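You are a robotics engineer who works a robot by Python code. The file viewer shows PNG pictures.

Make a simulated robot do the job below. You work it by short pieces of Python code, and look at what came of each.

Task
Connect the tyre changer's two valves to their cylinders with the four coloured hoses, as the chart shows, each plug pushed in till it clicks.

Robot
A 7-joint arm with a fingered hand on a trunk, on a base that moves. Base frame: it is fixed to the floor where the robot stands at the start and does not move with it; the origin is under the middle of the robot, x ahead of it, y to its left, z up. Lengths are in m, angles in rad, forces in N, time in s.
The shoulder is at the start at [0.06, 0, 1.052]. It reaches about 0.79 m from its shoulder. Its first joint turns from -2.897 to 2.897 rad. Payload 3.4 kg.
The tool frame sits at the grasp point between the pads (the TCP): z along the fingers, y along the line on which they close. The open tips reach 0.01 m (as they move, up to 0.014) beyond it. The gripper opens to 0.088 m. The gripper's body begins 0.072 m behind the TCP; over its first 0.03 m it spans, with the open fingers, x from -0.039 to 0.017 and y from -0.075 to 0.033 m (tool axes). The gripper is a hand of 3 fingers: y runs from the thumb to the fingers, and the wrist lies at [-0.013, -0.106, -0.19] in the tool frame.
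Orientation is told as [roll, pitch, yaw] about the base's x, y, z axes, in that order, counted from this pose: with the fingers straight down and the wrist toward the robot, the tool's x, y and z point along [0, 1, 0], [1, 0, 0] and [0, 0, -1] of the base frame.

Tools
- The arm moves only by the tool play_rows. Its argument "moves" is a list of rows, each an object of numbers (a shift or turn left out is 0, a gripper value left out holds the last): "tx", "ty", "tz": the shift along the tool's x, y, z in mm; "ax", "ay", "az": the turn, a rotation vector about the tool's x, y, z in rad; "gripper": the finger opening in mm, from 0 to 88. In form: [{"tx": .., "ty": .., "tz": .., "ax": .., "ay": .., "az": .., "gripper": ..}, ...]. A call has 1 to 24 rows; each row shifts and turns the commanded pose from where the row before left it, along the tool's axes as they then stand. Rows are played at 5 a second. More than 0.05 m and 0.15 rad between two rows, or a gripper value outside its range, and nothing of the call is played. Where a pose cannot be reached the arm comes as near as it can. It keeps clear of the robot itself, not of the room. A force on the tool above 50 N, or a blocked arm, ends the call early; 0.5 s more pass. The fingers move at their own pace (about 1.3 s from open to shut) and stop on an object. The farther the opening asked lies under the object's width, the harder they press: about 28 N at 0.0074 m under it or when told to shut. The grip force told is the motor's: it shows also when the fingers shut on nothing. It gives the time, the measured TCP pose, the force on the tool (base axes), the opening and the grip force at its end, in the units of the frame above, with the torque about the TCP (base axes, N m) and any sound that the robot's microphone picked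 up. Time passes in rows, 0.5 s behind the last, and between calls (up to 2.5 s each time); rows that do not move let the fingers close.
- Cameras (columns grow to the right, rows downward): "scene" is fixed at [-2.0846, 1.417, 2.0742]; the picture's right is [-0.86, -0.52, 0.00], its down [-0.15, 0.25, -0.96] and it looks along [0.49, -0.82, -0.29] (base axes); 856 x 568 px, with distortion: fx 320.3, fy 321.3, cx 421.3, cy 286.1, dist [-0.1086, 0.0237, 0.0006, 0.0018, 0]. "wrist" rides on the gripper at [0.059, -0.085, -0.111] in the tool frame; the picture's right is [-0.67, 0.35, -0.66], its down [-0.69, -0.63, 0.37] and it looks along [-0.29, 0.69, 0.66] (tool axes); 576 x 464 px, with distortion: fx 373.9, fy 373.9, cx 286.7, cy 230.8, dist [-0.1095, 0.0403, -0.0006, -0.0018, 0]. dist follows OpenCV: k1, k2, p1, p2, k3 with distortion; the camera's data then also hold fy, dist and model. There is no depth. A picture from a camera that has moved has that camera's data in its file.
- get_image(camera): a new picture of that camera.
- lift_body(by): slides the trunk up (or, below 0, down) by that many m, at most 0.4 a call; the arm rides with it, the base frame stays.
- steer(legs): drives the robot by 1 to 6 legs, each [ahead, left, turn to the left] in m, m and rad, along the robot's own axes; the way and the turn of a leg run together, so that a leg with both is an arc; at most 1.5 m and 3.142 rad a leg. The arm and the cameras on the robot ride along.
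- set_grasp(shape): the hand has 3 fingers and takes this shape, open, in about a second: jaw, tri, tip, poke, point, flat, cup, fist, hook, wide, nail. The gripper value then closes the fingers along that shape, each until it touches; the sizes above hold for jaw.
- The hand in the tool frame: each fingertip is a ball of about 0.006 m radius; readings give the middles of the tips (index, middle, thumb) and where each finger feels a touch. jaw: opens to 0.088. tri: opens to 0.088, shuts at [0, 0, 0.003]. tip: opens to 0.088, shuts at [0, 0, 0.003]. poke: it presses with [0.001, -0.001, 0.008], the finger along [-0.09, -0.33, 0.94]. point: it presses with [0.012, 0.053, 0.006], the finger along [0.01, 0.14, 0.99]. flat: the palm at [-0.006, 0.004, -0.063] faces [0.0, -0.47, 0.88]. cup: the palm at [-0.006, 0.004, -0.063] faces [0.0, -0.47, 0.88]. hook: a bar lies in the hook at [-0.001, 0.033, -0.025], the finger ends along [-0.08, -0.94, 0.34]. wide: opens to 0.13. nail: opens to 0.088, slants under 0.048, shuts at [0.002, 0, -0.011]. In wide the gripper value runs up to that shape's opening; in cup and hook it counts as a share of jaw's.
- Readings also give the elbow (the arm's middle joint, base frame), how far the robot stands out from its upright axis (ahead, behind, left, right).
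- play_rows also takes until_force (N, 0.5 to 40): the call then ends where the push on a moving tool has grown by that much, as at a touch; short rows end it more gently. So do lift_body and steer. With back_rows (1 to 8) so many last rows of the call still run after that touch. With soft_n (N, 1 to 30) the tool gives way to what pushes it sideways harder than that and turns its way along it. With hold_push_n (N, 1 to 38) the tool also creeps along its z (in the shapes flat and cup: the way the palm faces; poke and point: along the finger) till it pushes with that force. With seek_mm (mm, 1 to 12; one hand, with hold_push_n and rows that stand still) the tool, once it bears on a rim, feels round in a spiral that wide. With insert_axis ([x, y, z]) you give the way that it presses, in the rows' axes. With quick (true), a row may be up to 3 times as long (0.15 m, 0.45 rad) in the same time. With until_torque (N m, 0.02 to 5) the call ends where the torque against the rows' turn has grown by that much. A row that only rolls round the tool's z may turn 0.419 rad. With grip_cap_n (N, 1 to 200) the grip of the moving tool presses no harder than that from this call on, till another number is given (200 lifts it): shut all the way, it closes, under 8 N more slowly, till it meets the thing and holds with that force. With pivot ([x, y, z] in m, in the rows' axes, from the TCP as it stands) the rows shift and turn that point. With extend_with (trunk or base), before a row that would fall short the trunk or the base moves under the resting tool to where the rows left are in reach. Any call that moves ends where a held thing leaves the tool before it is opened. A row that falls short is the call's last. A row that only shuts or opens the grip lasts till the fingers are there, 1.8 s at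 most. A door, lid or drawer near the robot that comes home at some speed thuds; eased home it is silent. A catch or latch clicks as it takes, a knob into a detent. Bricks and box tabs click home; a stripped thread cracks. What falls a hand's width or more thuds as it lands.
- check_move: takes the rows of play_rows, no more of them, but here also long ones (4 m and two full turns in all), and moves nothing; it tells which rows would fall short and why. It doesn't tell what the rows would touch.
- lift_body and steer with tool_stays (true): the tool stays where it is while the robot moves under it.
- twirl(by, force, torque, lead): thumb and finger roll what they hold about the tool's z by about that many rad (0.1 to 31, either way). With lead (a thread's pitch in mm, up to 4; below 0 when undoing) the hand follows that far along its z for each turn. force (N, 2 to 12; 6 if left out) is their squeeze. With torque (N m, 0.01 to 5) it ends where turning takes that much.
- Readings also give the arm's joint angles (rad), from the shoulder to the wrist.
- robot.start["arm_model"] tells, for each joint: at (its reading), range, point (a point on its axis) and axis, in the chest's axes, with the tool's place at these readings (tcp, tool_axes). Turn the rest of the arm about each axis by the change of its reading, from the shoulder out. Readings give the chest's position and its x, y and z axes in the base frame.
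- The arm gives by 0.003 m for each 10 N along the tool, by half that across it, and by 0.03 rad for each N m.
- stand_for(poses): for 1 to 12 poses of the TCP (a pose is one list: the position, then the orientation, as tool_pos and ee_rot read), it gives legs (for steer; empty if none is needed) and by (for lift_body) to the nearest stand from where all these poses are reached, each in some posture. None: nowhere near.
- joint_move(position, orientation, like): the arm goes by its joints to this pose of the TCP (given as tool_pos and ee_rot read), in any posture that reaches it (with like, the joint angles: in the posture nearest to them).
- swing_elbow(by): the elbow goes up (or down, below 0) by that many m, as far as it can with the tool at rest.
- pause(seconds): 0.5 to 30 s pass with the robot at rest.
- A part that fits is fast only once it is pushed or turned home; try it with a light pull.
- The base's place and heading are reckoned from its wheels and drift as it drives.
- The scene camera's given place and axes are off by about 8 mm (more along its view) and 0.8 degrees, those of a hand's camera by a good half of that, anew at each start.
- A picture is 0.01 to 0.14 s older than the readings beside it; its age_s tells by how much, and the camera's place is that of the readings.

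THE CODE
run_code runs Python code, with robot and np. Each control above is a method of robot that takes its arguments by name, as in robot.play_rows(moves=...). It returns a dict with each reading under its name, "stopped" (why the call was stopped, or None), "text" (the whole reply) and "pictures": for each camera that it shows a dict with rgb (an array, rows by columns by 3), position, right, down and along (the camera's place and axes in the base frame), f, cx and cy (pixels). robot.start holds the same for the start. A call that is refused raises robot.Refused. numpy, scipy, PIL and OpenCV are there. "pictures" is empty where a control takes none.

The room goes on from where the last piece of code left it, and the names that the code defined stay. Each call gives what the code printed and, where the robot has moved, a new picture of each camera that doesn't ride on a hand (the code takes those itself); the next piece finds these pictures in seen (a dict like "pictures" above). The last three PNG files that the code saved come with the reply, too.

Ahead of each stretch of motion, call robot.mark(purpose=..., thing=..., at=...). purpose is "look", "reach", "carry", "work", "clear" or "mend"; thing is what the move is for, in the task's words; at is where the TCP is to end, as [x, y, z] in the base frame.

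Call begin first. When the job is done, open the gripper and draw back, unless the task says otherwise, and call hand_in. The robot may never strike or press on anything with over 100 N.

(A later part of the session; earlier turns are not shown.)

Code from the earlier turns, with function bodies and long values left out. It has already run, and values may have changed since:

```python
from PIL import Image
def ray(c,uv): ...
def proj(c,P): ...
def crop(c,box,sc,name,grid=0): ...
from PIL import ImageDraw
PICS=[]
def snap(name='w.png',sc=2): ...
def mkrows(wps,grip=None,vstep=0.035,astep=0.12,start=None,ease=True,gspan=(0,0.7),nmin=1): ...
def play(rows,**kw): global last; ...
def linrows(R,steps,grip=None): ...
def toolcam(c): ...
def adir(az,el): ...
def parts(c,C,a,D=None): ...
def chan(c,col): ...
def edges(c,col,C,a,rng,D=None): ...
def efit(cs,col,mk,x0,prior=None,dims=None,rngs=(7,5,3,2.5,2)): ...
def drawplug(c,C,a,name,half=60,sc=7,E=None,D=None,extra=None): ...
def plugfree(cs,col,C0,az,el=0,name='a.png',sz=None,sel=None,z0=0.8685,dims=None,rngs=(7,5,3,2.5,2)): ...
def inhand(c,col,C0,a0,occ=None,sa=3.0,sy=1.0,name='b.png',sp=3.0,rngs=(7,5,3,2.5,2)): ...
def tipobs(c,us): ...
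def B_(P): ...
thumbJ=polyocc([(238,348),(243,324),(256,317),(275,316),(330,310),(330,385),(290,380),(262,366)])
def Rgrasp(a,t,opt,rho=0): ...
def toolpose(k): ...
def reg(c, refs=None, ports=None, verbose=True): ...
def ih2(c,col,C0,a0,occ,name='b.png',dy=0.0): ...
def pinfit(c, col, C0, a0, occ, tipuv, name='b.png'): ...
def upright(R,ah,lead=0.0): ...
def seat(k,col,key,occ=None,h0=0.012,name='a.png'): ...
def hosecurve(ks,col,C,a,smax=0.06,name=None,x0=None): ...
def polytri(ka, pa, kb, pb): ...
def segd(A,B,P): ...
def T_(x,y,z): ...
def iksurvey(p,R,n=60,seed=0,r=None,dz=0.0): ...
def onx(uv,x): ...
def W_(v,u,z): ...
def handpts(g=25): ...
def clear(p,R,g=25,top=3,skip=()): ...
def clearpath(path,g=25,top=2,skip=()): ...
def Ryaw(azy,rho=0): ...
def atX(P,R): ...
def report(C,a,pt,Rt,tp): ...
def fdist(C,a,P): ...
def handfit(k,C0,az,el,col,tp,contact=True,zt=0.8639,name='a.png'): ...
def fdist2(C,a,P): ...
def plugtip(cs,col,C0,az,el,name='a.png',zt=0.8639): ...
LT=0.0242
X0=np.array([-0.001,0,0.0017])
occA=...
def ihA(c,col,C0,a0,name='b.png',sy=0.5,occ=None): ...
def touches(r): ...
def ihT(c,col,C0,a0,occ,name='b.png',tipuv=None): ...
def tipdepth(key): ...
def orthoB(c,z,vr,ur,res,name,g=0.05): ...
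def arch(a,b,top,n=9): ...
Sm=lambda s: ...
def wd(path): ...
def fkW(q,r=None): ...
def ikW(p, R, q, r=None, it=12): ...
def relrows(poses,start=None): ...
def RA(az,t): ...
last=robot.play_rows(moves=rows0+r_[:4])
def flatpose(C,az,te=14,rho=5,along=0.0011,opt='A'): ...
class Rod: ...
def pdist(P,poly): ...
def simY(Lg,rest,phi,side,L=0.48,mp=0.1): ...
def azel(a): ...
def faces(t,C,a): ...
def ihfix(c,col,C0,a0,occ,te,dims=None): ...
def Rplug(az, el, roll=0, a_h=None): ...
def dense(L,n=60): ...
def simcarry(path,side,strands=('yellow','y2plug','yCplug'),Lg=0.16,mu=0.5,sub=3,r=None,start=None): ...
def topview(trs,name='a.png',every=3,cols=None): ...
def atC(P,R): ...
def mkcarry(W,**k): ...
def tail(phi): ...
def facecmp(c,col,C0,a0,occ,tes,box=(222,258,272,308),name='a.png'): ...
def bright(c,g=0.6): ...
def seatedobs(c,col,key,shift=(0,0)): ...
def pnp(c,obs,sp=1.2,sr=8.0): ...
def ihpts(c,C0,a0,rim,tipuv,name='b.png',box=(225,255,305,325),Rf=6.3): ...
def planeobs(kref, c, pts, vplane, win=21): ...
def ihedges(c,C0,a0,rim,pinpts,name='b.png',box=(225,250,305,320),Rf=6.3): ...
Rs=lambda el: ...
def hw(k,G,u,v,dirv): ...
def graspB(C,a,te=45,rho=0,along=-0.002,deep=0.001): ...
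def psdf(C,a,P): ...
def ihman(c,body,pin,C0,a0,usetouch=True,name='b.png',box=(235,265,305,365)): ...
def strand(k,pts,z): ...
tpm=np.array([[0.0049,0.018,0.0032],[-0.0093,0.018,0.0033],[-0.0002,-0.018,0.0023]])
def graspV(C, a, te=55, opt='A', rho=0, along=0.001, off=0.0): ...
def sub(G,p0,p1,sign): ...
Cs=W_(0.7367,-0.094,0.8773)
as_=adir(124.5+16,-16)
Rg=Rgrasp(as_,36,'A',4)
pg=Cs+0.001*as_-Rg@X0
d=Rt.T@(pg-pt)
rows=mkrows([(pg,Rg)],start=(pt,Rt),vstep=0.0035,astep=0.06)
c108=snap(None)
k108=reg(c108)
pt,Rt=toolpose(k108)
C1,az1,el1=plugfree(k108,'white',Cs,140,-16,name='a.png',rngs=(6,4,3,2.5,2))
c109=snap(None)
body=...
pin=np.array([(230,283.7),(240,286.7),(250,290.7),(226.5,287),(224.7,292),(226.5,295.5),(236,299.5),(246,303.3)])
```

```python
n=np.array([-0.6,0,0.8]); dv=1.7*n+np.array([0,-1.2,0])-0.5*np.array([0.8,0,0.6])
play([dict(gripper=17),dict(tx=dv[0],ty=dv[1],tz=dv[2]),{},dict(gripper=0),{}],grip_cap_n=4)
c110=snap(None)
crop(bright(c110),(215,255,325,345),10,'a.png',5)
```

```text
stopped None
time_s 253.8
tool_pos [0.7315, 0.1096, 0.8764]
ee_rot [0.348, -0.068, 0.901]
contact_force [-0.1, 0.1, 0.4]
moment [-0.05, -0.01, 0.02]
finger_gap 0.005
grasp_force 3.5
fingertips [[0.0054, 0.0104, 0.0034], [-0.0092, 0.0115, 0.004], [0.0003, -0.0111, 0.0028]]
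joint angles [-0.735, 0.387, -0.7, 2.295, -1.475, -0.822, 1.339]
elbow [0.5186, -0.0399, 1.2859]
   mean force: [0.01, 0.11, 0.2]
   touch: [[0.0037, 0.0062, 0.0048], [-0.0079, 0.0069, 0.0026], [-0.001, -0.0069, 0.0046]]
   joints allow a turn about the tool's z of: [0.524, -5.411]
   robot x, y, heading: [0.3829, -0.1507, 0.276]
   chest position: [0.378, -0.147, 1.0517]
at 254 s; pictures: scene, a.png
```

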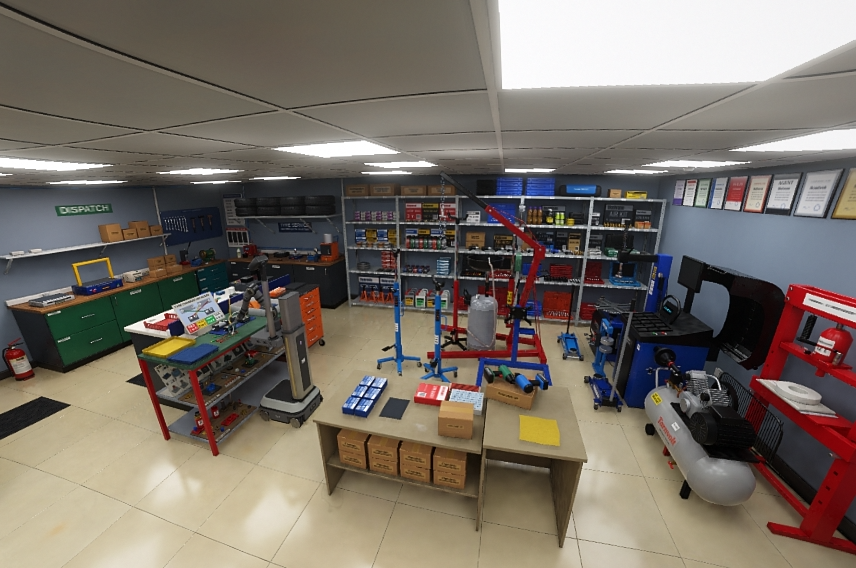

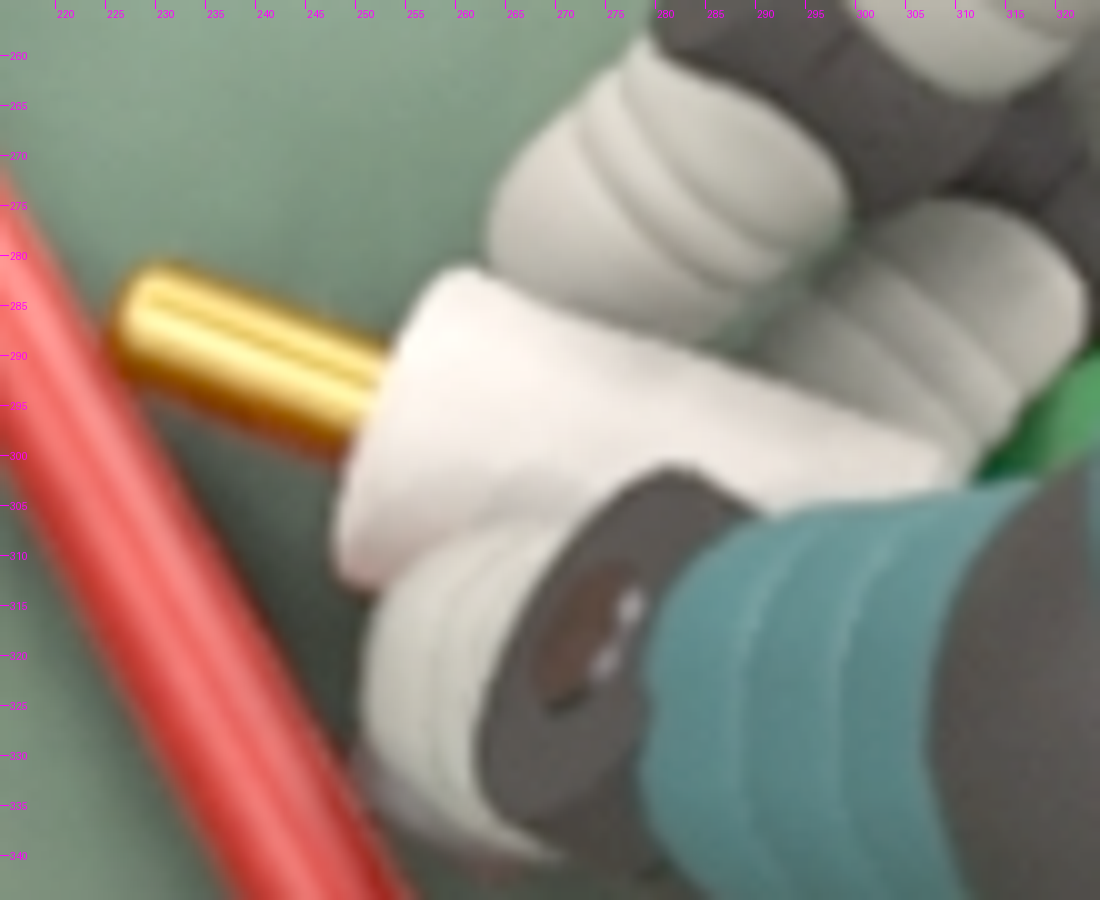

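```python
play([dict(gripper=0),{}],grip_cap_n=11)
c111=snap(None)
crop(bright(c111),(215,255,325,345),10,'a.png',5)
```

```text
stopped None
time_s 254.4
tool_pos [0.7315, 0.1097, 0.8764]
ee_rot [0.348, -0.068, 0.901]
contact_force [0.5, 0.1, 0.0]
moment [0.02, -0.03, 0.03]
finger_gap 0.0051
grasp_force 11.6
fingertips [[0.0053, 0.0087, 0.0042], [-0.0091, 0.0097, 0.0043], [0.0003, -0.0111, 0.0028]]
joint angles [-0.735, 0.387, -0.7, 2.295, -1.475, -0.822, 1.339]
elbow [0.5186, -0.0399, 1.2859]
   mean force: [0.05, 0.4, 0.16]
   touch: [[0.0042, 0.0058, 0.0047], [-0.0098, 0.006, 0.0029], [-0.0016, -0.0073, 0.0043]]
   joints allow a turn about the tool's z of: [0.524, -5.411]
   robot x, y, heading: [0.3829, -0.1507, 0.276]
   chest position: [0.378, -0.147, 1.0517]
at 254 s; pictures: scene, a.png
```

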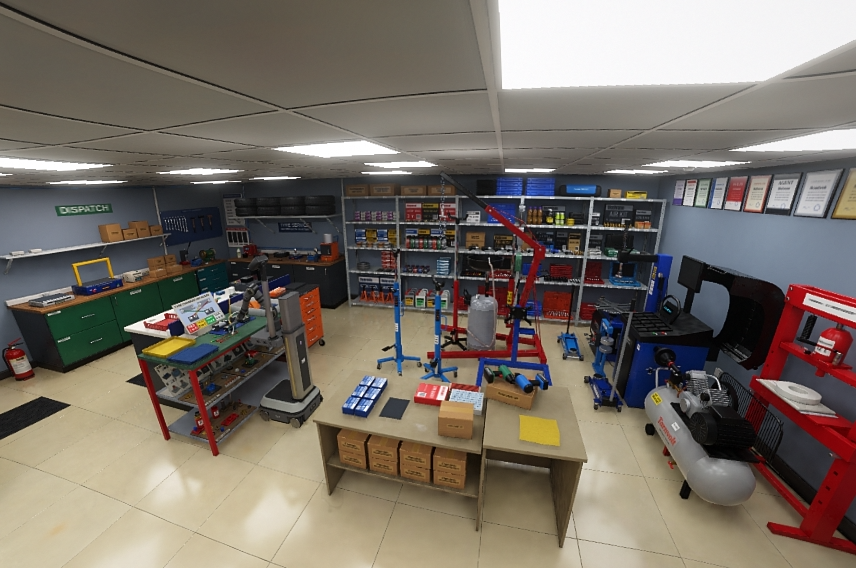

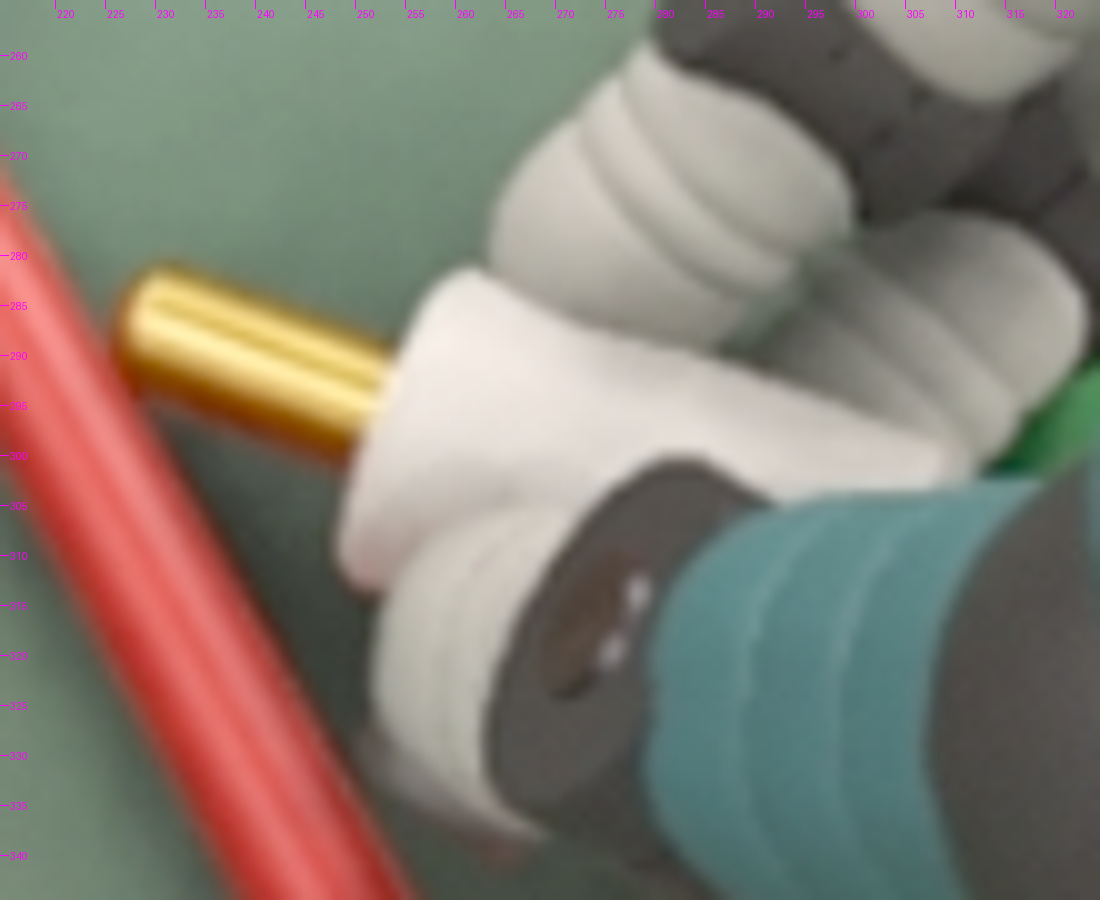

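```python
play([dict(gripper=0),{},{},{},{},{}],grip_cap_n=20)
c112=snap(None)
crop(bright(c112),(215,255,325,345),10,'a.png',5)
```

```text
stopped None
time_s 256.2
tool_pos [0.7323, 0.111, 0.8797]
ee_rot [0.351, -0.07, 0.902]
contact_force [-0.9, 0.0, 8.2]
moment [0.07, 0.05, 0.03]
finger_gap 0.0031
grasp_force 13.2
fingertips [[0.0065, 0.0045, 0.0016], [-0.0091, 0.0097, 0.0043], [0.0026, -0.0051, 0.002]]
joint angles [-0.737, 0.38, -0.703, 2.293, -1.484, -0.822, 1.347]
elbow [0.5172, -0.0387, 1.283]
   mean force: [-0.44, 0.36, 4.41]
   touch: [[0.0029, 0.0027, 0.0071], [-0.0096, 0.0061, 0.0053], [0.0001, -0.0037, 0.0065]]
   joints allow a turn about the tool's z of: [0.524, -5.411]
   robot x, y, heading: [0.3829, -0.1507, 0.276]
   chest position: [0.378, -0.1466, 1.0525]
at 256 s; pictures: scene, a.png
```

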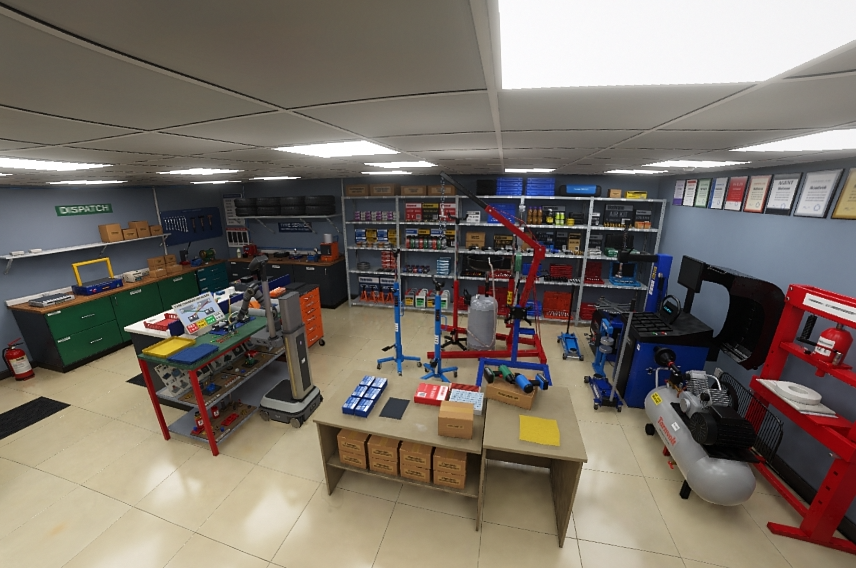

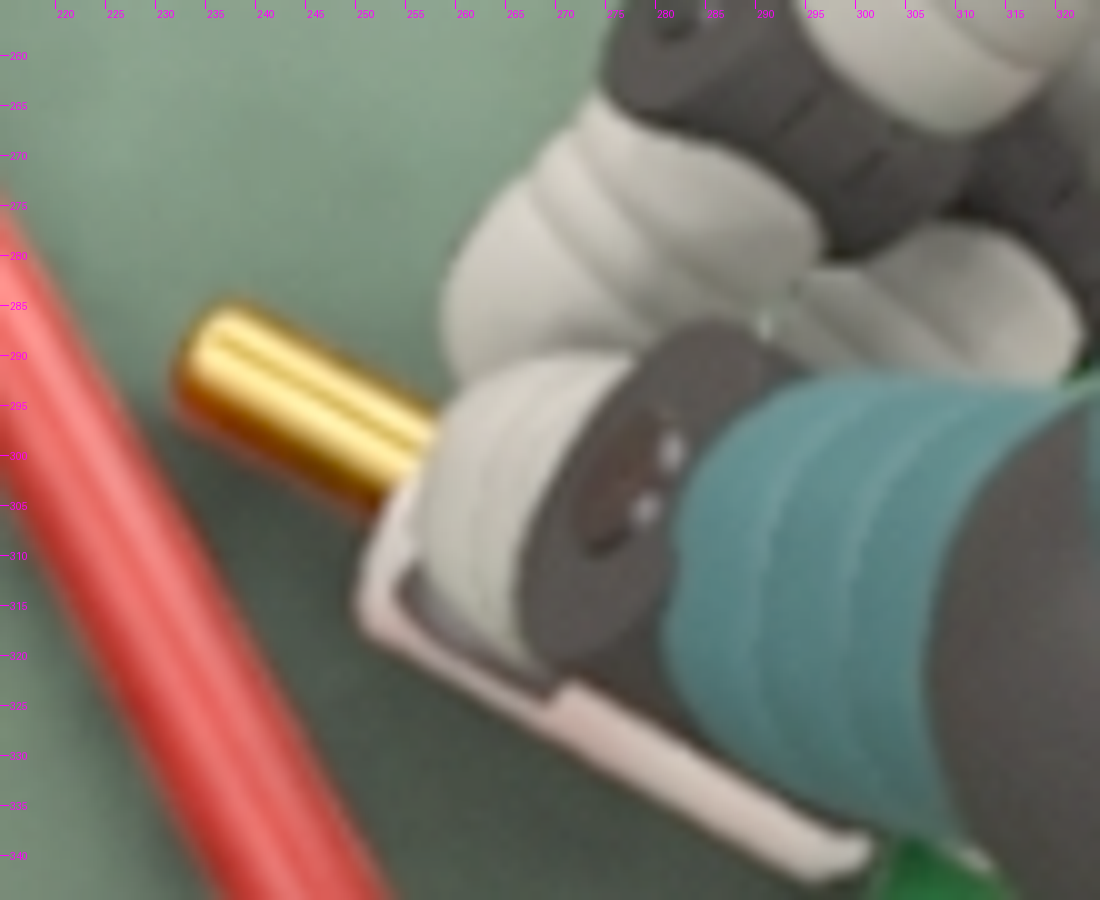

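```python
ims=[crop(bright(c),(215,255,325,345),6,None,10) for c in (PICS[64],PICS[65],PICS[66],c110)]
W=Image.new('RGB',(1320,1080))
for i,im in enumerate(ims): W.paste(im,((i%2)*660,(i//2)*540))
W.save('a.png')
for i in (63,64,65,66): print(i,PICS[i]['r']['fingertips'],PICS[i]['r']['finger_gap'])
```

```text
63 [[0.0046, 0.0172, 0.0033], [-0.0089, 0.0182, 0.0035], [0.0008, -0.0183, 0.0029]] 0.0222
64 [[0.0046, 0.0172, 0.0033], [-0.0089, 0.0182, 0.0035], [0.0008, -0.0183, 0.0029]] 0.0222
65 [[0.0054, 0.0107, 0.0026], [-0.01, 0.0101, 0.0026], [-0.0001, -0.0087, 0.0022]] 0.008
66 [[0.0054, 0.0107, 0.0026], [-0.0097, 0.0091, 0.0029], [-0.0001, -0.0087, 0.0022]] 0.0069
at 256 s; pictures: a.png
```

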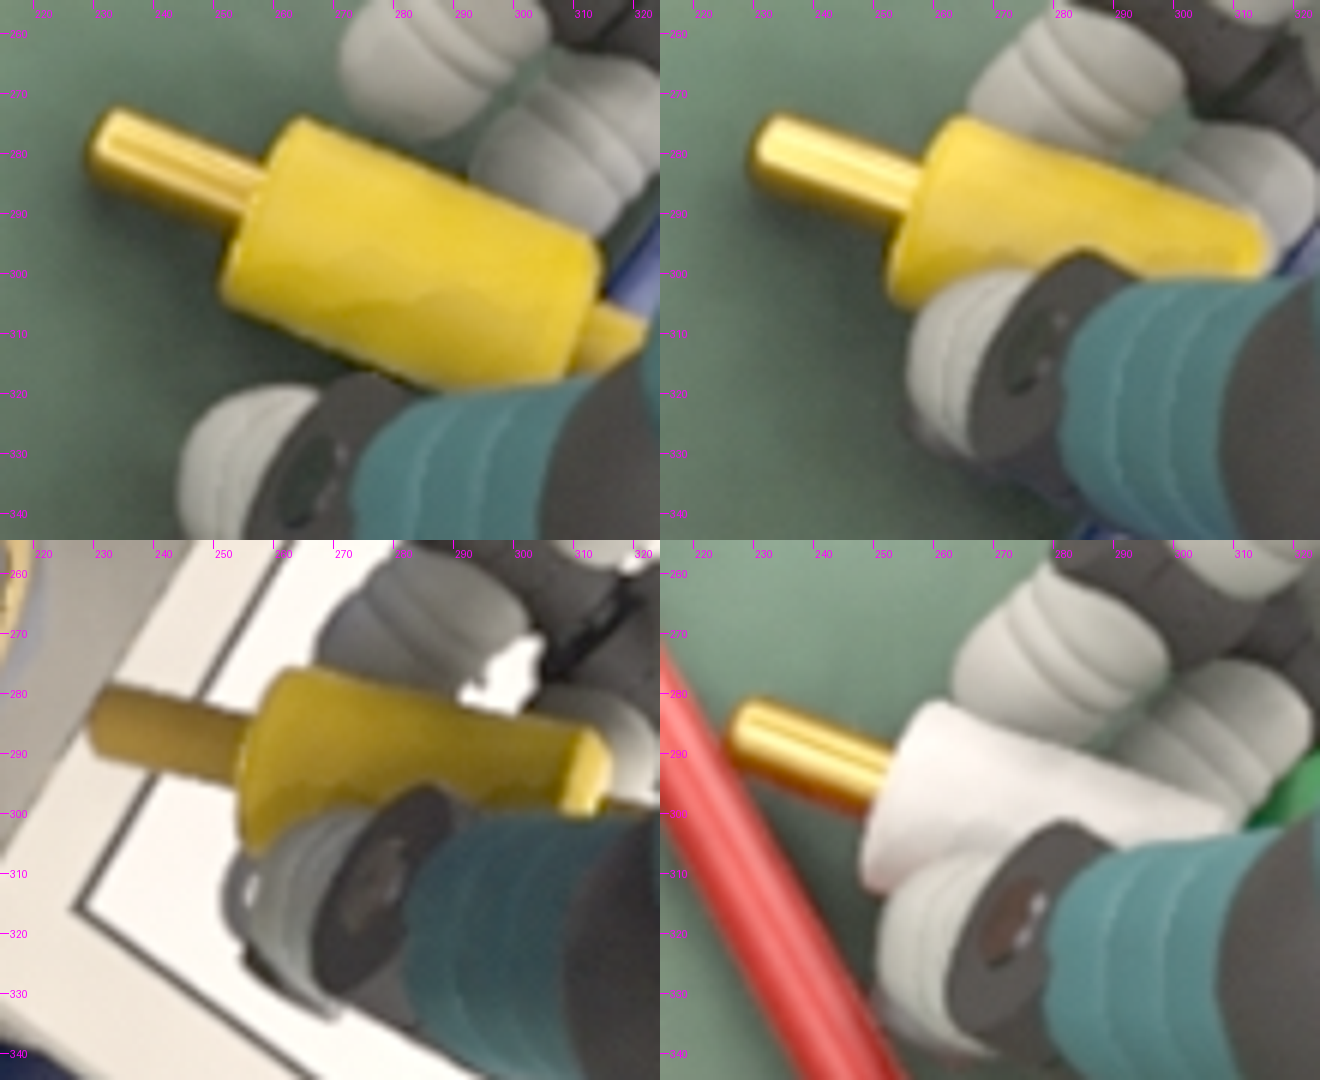

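```python
for i in (64,65,66):
    t=toolcam(PICS[i]); t['occ']=thumbJ if i==64 else occA
    mk=lambda x:[(np.array([-0.001,0.001,0.001])+x[:3]*1e-3,(lambda a:a/np.linalg.norm(a))(np.array([np.cos(np.radians(x[3])),np.radians(x[4]),np.sin(np.radians(x[3]))])))]
    x,e=efit([t],'yellow',mk,[0,0,0,38,0]); C_,a_=mk(x)[0]; print(i,round(e,2)); report(C_,a_,np.zeros(3),np.eye(3),tpm)
body=np.array([(260.5,281.3),(257.5,283),(255,287.5),(250,301),(248.2,308),(248.6,311.5),(251,313.4),(286,289.7),(294,292.9),(302,296.3),(308.5,298.8)])
pin=np.array([(230.5,280.9),(240,283.7),(250,287.7),(226.8,284),(225,289),(226.8,292.6),(236,296.5),(246,300.2)])
C_,a_=ihman(c110,body,pin,np.array([-0.002,-0.001,0.001]),np.array([0.8,0,0.6]),False,box=(215,255,325,345)); report(C_,a_,np.zeros(3),np.eye(3),tpm)
t=toolcam(c110)
for c in (PICS[64],PICS[65],PICS[66],c108,c109,c110,c111): print([proj(t,np.array(P)).round(1).tolist() for P in c['r']['fingertips']])
```

```text
64 0.12
 tool C [-1.7  1.5  0.7] a [0.816 0.014 0.577] t_eff 35.3
   index along 7.1 dist 16.5 deep -1.8
   middle along -4.4 dist 17.8 deep 6.5
   thumb along 1.9 dist 19.6 deep 0.5
65 0.2
 tool C [-1.5  2.1  0.2] a [0.783 0.    0.622] t_eff 38.5
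   index along 6.9 dist 16.0 deep -1.6
   middle along -4.2 dist 17.5 deep 7.3
   thumb along 2.3 dist 20.1 deep 0.9
66 0.29
 tool C [-1.6  2.8 -0.1] a [ 0.722 -0.094  0.686] t_eff 43.5
   index along 5.6 dist 15.9 deep -2.1
   middle along -4.6 dist 16.8 deep 7.7
   thumb along 4.7 dist 20.4 deep 0.8
C [-0.2 -4.7 -3.1] a [0.769 0.02  0.639] te 39.7 tip [18.4 -4.2 12.4] res [0.1 0.8 0.4] rms 0.7 sd [0.7 1.3 1.7 1.  1.2]
 tool C [-0.2 -4.7 -3.1] a [0.769 0.02  0.639] t_eff 39.7
   index along 8.4 dist 22.6 deep 1.6
   middle along -2.5 dist 25.2 deep 10.8
   thumb along 3.1 dist 14.0 deep 4.2
[[283.0, 266.0], [303.2, 284.0], [257.5, 335.8]]
[[277.5, 274.6], [300.4, 298.2], [269.7, 317.4]]
[[277.5, 274.6], [298.7, 299.6], [269.7, 317.4]]
[[280.8, 267.6], [302.3, 285.2], [264.2, 333.7]]
[[273.7, 280.6], [299.1, 297.4], [267.4, 323.0]]
[[276.0, 275.7], [298.1, 295.5], [265.8, 321.8]]
[[273.5, 279.1], [296.1, 298.5], [265.8, 321.8]]
at 256 s; pictures: b.png
```

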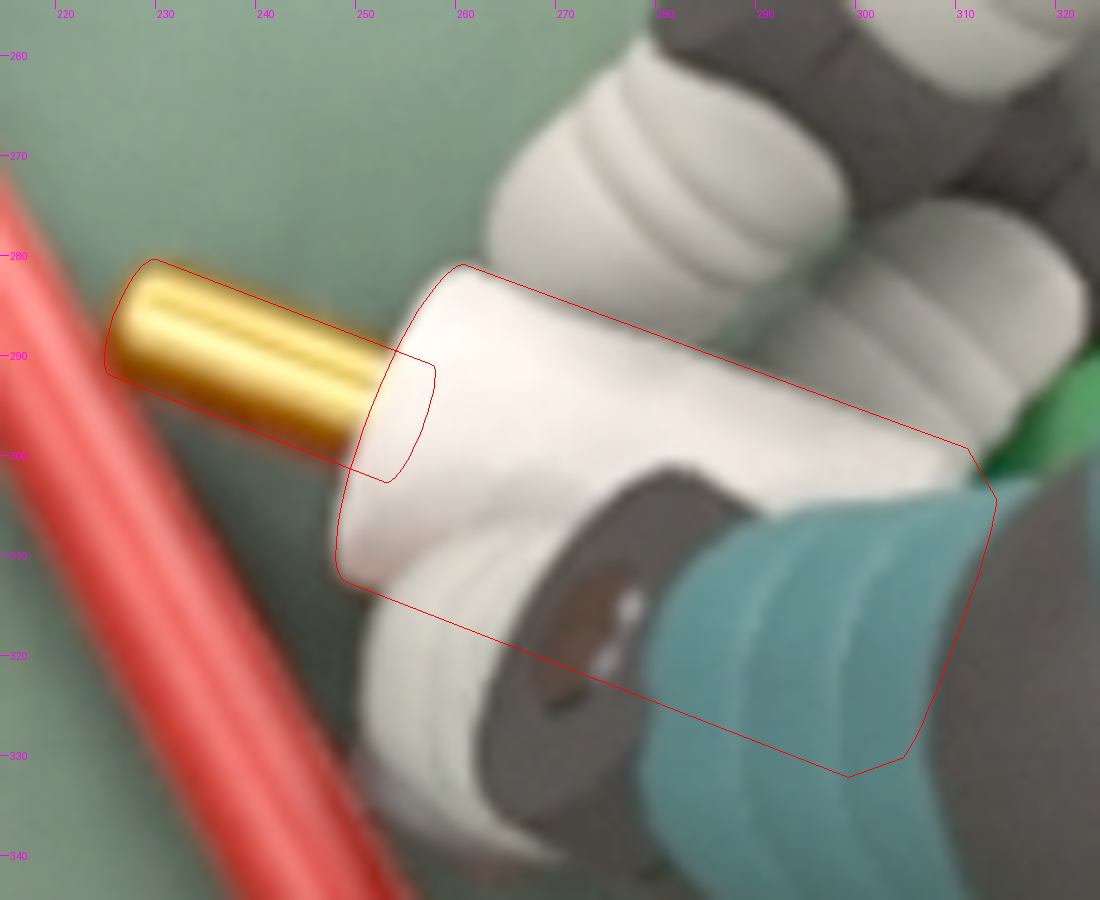

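```python
robot.mark(purpose='mend',thing="white hose's second plug",at=[float(x) for x in pt])
play([dict(gripper=21),{},{}])
c113=snap(None); k113=reg(c113); pt,Rt=toolpose(k113); k113['occ']=thumbJ
C1,az1,el1=plugfree(k113,'white',Cs,140,-16,name='a.png',rngs=(9,6,4,3,2.5,2)); print(B_(C1),az1-16,el1,B_(C1+LT*adir(az1,el1)))
report(C1,adir(az1,el1),pt,Rt,tpm)
```

```text
stopped None
time_s 258.7
tool_pos [0.7333, 0.1114, 0.8799]
ee_rot [0.351, -0.07, 0.902]
contact_force [1.3, 0.4, -0.3]
moment [-0.02, 0.01, -0.02]
finger_gap 0.0207
grasp_force 0.1
fingertips [[0.0038, 0.0156, 0.0036], [-0.0094, 0.0162, 0.0031], [-0.0005, -0.0172, 0.0019]]
joint angles [-0.735, 0.38, -0.703, 2.292, -1.485, -0.822, 1.349]
elbow [0.5172, -0.0387, 1.283]
   mean force: [-0.14, 0.27, 0.82]
   joints allow a turn about the tool's z of: [0.524, -5.411]
   robot x, y, heading: [0.3829, -0.1507, 0.276]
   chest position: [0.3786, -0.1463, 1.0524]
reg [-0.6  0.8  0.2 -1.4  5.6 -2.4] [57, 203, 197, 253] 0 tool [0.7339 0.1117 0.881 ] read [0.7333 0.1114 0.8799]
plug [0.731  0.1092 0.8871] az 147.9 el -40.7 err 0.412 []
[ 0.7328 -0.0965  0.8871] 131.88962778259503 -40.65519871857279 [ 0.7205 -0.0829  0.8713]
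 tool C [ 2.9 -3.3 -5.7] a [ 0.485 -0.13   0.865] t_eff 60.7
   index along 5.9 dist 22.4 deep 2.5
   middle along -0.9 dist 26.1 deep 14.9
   thumb along 7.4 dist 15.3 deep 6.5
at 259 s; pictures: scene, a.png
```

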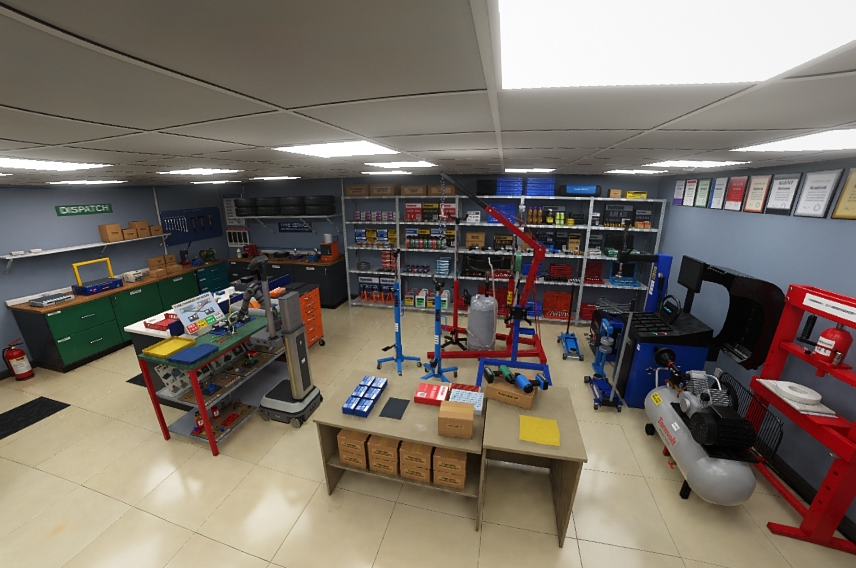

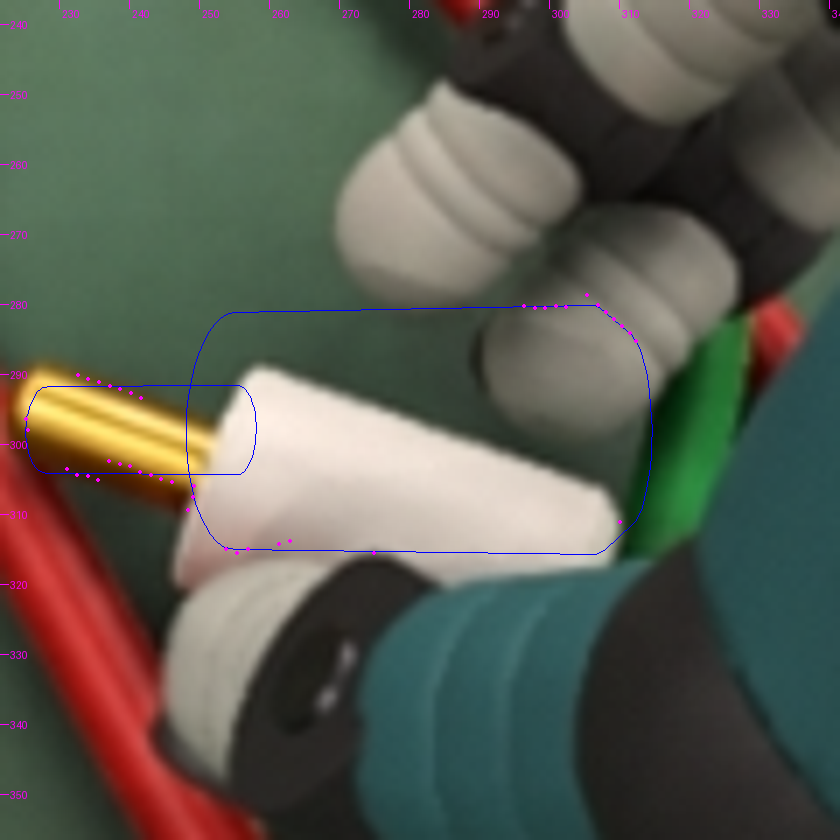

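```python
C0=k113['position']+ray(k113,np.array([278.,313.]))*0.16
C1,az1,el1=plugfree(k113,'white',C0,141,-15,name='a.png',rngs=(4,3,2.5,2)); print(B_(C1),az1-16,el1,B_(C1+LT*adir(az1,el1)))
report(C1,adir(az1,el1),pt,Rt,tpm)
k110=reg(c110); p110,R110=toolpose(k110); C110=np.array([-0.0002,-0.0047,-0.0031])+ray(toolcam(c110),np.array([280.,304.]))*0.0066; print(C110*1e3,B_(p110+R110@C110),B_(p110),B_(pt))
```

```text
plug [0.7325 0.1064 0.8787] az 143.1 el -15.1 err 0.212 []
[ 0.7334 -0.0997  0.8787] 127.10214792190357 -15.076133715053732 [ 0.7193 -0.081   0.8724]
 tool C [-2.8 -5.2  1.1] a [ 0.817 -0.047  0.575] t_eff 35.2
   index along 6.4 dist 23.7 deep -2.7
   middle along -5.2 dist 23.6 deep 5.6
   thumb along 3.4 dist 12.7 deep -0.5
reg [ 0.1 -0.6  0.2 -2.5  5.1 -0.9] [261, 240, 205, 221] 0 tool [0.7334 0.1102 0.8782] read [0.7315 0.1096 0.8764]
[-2.8526077  -1.02515967  1.69783503] [ 0.7359 -0.0985  0.8755] [ 0.7354 -0.0962  0.8782] [ 0.7362 -0.095   0.881 ]
at 259 s; pictures: a.png
```

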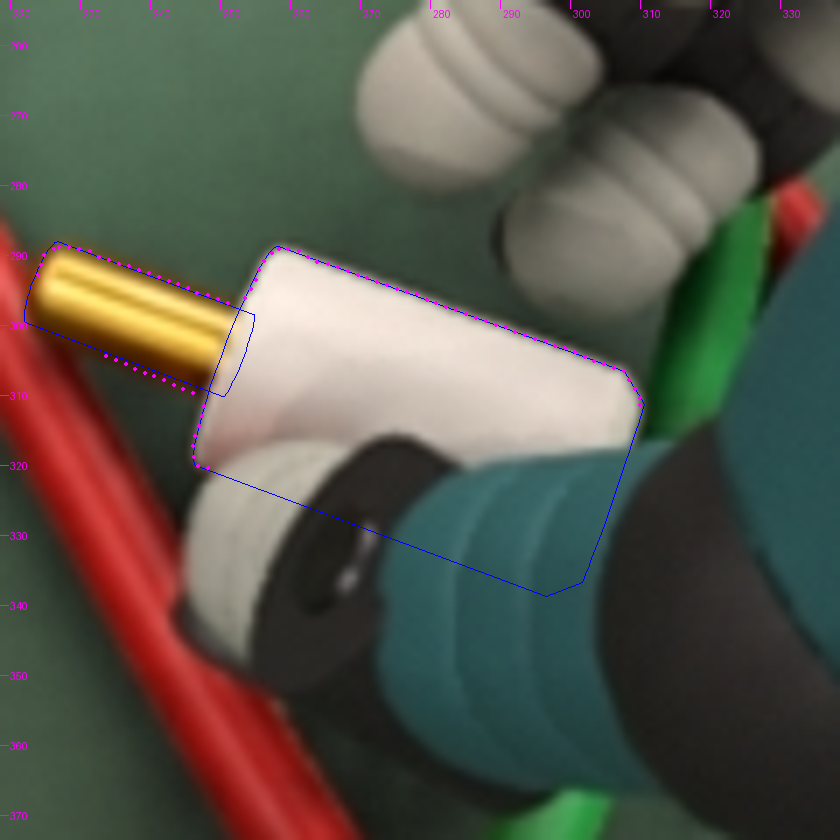

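```python
Cs=W_(0.7362,-0.0984,0.8757); as_=adir(126.5+16,-15)
Rg=Rgrasp(as_,36,'A',0); n=np.cross(Rg.T@as_,[0,1,0]); n/=np.linalg.norm(n)
pg=Cs+0.0008*as_-Rg@(X0-0.0006*n); report(Cs,as_,pg,Rg,tpm); print(clear(pg,Rg,19,3),(Rt.T@(pg-pt)*1e3).round(1))
rows=mkrows([(pg,Rg)],start=(pt,Rt),vstep=0.003,astep=0.06)
play(rows+[{}],until_force=3)
c114=snap(None); k114=reg(c114); pt,Rt=toolpose(k114); report(Cs,as_,pt,Rt,tpm)
im=crop(bright(c114),(215,255,325,345),10,None,5); d=ImageDraw.Draw(im)
for H in parts(k114,Cs,as_): d.line([tuple(p) for p in (np.r_[H,H[:1]]-[215,255]+.5)*10],fill='red')
im.save('a.png')
```

```text
tool C [-1.3 -0.   0.7] a [ 0.809 -0.     0.588] t_eff 36.0
   index along 6.5 dist 18.1 deep -1.7
   middle along -5.0 dist 19.2 deep 6.8
   thumb along 1.8 dist 18.0 deep 0.6
[(np.float64(-7.3), 'gfar', 'middle'), (np.float64(1.3), 'redU', 'thumb'), (np.float64(2.7), 'table', 'middle')] [-3.1 -2.3  3.1]
stopped stopped in row 5: the force on the tool changed by as much as was asked; the commanded pose now lies on the row's line, as far along as the tool got
time_s 260.2
tool_pos [0.7338, 0.1079, 0.8748]
ee_rot [0.354, -0.021, 0.916]
contact_force [-0.8, 1.3, 2.2]
moment [0.0, 0.04, -0.01]
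finger_gap 0.0192
grasp_force 0.1
fingertips [[0.0038, 0.0156, 0.0036], [-0.0092, 0.0164, 0.0024], [0.0007, -0.0155, 0.0028]]
joint angles [-0.735, 0.403, -0.705, 2.26, -1.559, -0.822, 1.422]
elbow [0.5215, -0.0336, 1.2813]
   joints allow a turn about the tool's z of: [0.524, -5.411]
   robot x, y, heading: [0.3829, -0.1507, 0.276]
   chest position: [0.3784, -0.1462, 1.0525]
   stopped in row 5: the force on the tool changed by as much as was asked; the commanded pose now lies on the row's line, as far along as the tool got
reg [ 0.8  1.8  0.7  0.8  7.4 -2. ] [200, 202, 211, 212] 0 tool [0.7336 0.109  0.8762] read [0.7338 0.1079 0.8748]
 tool C [-1.5  0.3  0. ] a [ 0.814 -0.008  0.581] t_eff 35.6
   index along 6.9 dist 17.8 deep -1.1
   middle along -4.6 dist 19.1 deep 7.2
   thumb along 2.5 dist 18.3 deep 1.1
at 260 s; pictures: scene, a.png
```

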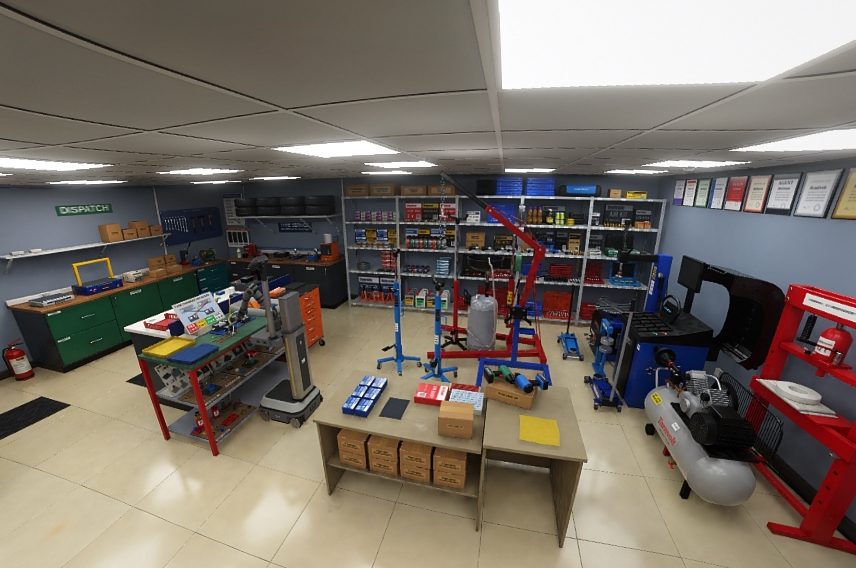

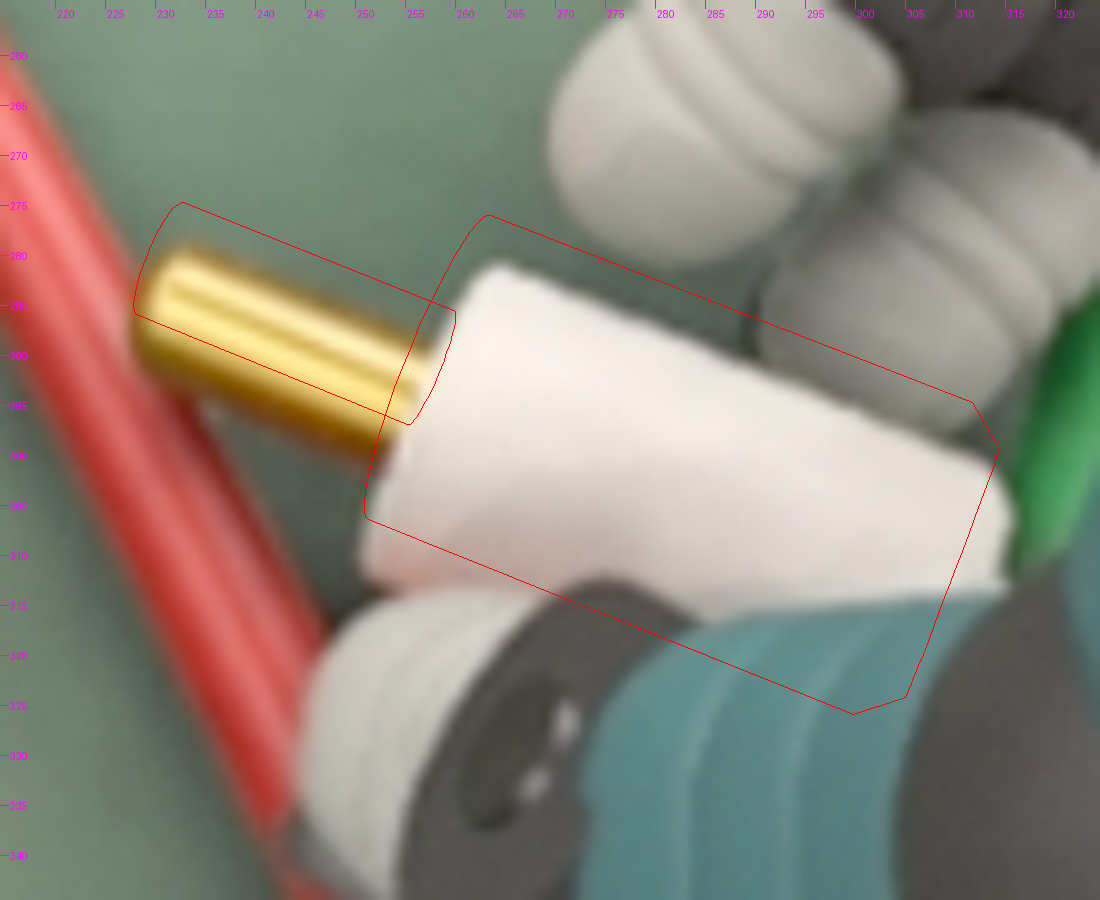

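```python
robot.mark(purpose='work',thing="white hose's second plug",at=[float(x) for x in pt])
play([dict(gripper=0),{}],grip_cap_n=4)
c115=snap(None)
crop(bright(c115),(215,255,325,345),10,'a.png',5)
def tang(r,a):
    n=np.cross(a,[0,1,0])*np.sign(a[0]); n/=np.linalg.norm(n)
    return [None if T is None else round(float(np.degrees(np.arctan2(-(np.array(T)-P)@n,abs(T[1]-P[1]))))) for P,T in zip(np.array(r['fingertips']),touches(r))]
print(tang(last,np.array([0.8,0,0.6])))
```

```text
stopped None
time_s 261.5
tool_pos [0.7338, 0.1074, 0.8751]
ee_rot [0.352, -0.019, 0.917]
contact_force [-0.6, -1.1, 3.3]
moment [-0.04, 0.07, 0.02]
finger_gap 0.0029
grasp_force 4.7
fingertips [[0.0056, 0.0075, 0.0041], [-0.0091, 0.0076, 0.0033], [0.0009, -0.0114, 0.0033]]
joint angles [-0.737, 0.401, -0.705, 2.258, -1.562, -0.822, 1.426]
elbow [0.5205, -0.0356, 1.2829]
   mean force: [-0.96, -0.44, 4.22]
   touch: [[0.0051, 0.004, 0.0039], [-0.0075, 0.0044, 0.0012], [0.0009, -0.0097, 0.0031]]
   joints allow a turn about the tool's z of: [0.524, -5.411]
   robot x, y, heading: [0.3829, -0.1507, 0.276]
   chest position: [0.3783, -0.1465, 1.0524]
[-2, 40, 5]
at 262 s; pictures: scene, a.png
```

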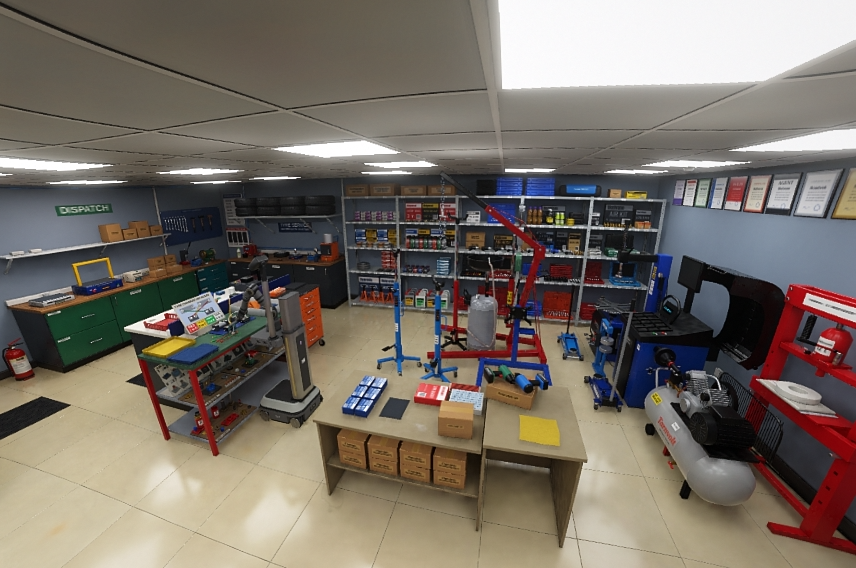

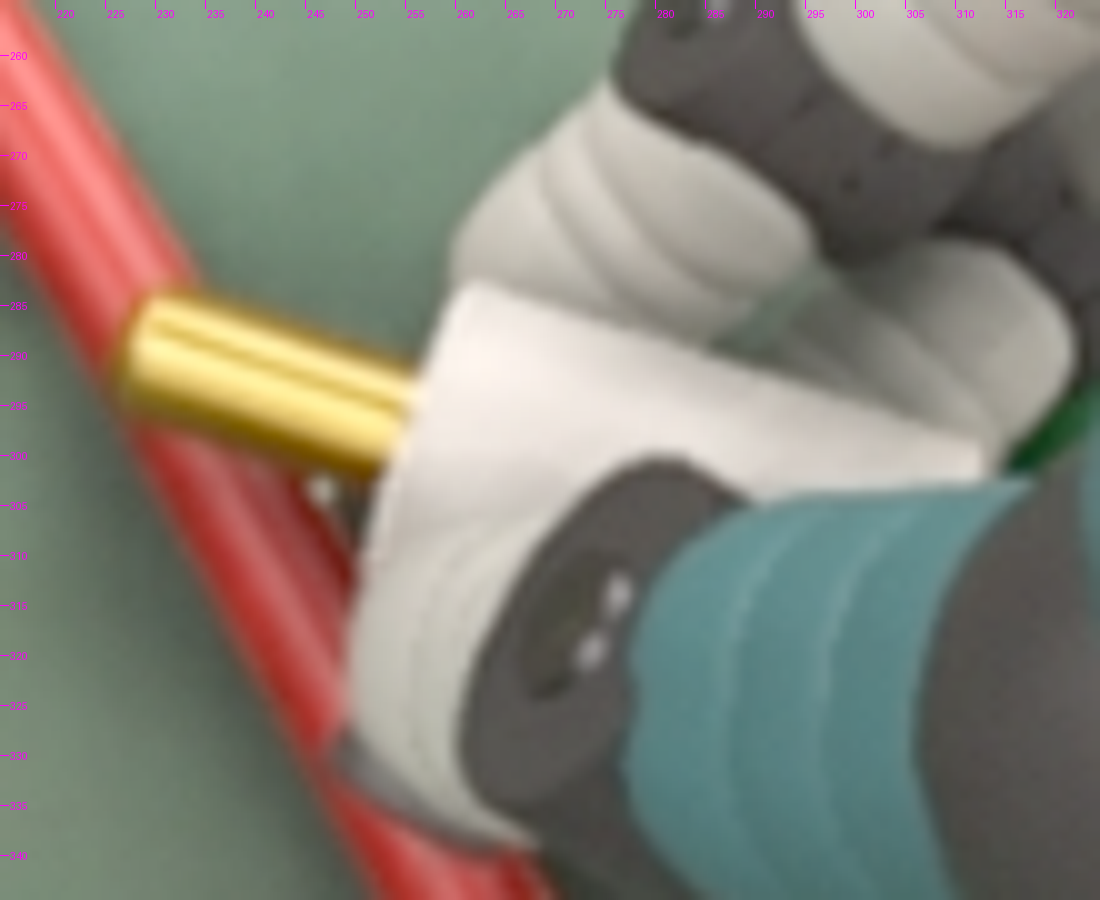

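```python
play(linrows(Rt,[W_(0,0,0.003),W_(0,0,0.003)])+[{}],grip_cap_n=8)
print(tang(last,np.array([0.8,0,0.6])))
c116=snap(None); crop(bright(c116),(215,255,325,345),8,'b.png',5)
play([dict(gripper=0),{},{}],grip_cap_n=15)
print(tang(last,np.array([0.8,0,0.6])))
c117=snap(None); crop(bright(c117),(215,255,325,345),10,'a.png',5)
```

```text
stopped None
time_s 262.3
tool_pos [0.7322, 0.1083, 0.8799]
ee_rot [0.353, -0.022, 0.915]
contact_force [0.4, -0.2, 0.4]
moment [0.04, 0.02, 0.0]
finger_gap 0.0019
grasp_force 5.2
fingertips [[0.0046, 0.0072, 0.0039], [-0.009, 0.0086, 0.0037], [0.0008, -0.0096, 0.0032]]
joint angles [-0.742, 0.38, -0.712, 2.26, -1.585, -0.815, 1.445]
elbow [0.5201, -0.0405, 1.284]
   touch: [[0.0048, 0.0041, 0.0043], [-0.0076, 0.0047, 0.0012], [0.0006, -0.0087, 0.0033]]
   joints allow a turn about the tool's z of: [0.524, -5.411]
   robot x, y, heading: [0.3829, -0.1507, 0.276]
   chest position: [0.3786, -0.1463, 1.0524]
[-4, 36, -13]
stopped None
time_s 262.9
tool_pos [0.7322, 0.1085, 0.8802]
ee_rot [0.352, -0.022, 0.916]
contact_force [0.0, -0.3, -0.3]
moment [-0.01, 0.0, 0.03]
finger_gap 0.0016
grasp_force 10.9
fingertips [[0.0046, 0.0072, 0.0039], [-0.0097, 0.0088, 0.0043], [-0.0007, -0.0098, 0.0025]]
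joint angles [-0.742, 0.38, -0.712, 2.26, -1.585, -0.815, 1.445]
elbow [0.5201, -0.0405, 1.284]
   mean force: [-0.1, 0.27, -0.23]
   touch: [[0.0035, 0.0039, 0.0043], [-0.0084, 0.0049, 0.0013], [-0.0003, -0.0087, 0.003]]
   joints allow a turn about the tool's z of: [0.524, -5.411]
   robot x, y, heading: [0.3829, -0.1507, 0.276]
   chest position: [0.3786, -0.1462, 1.0524]
[-17, 39, -8]
at 263 s; pictures: scene, b.png, a.png
```

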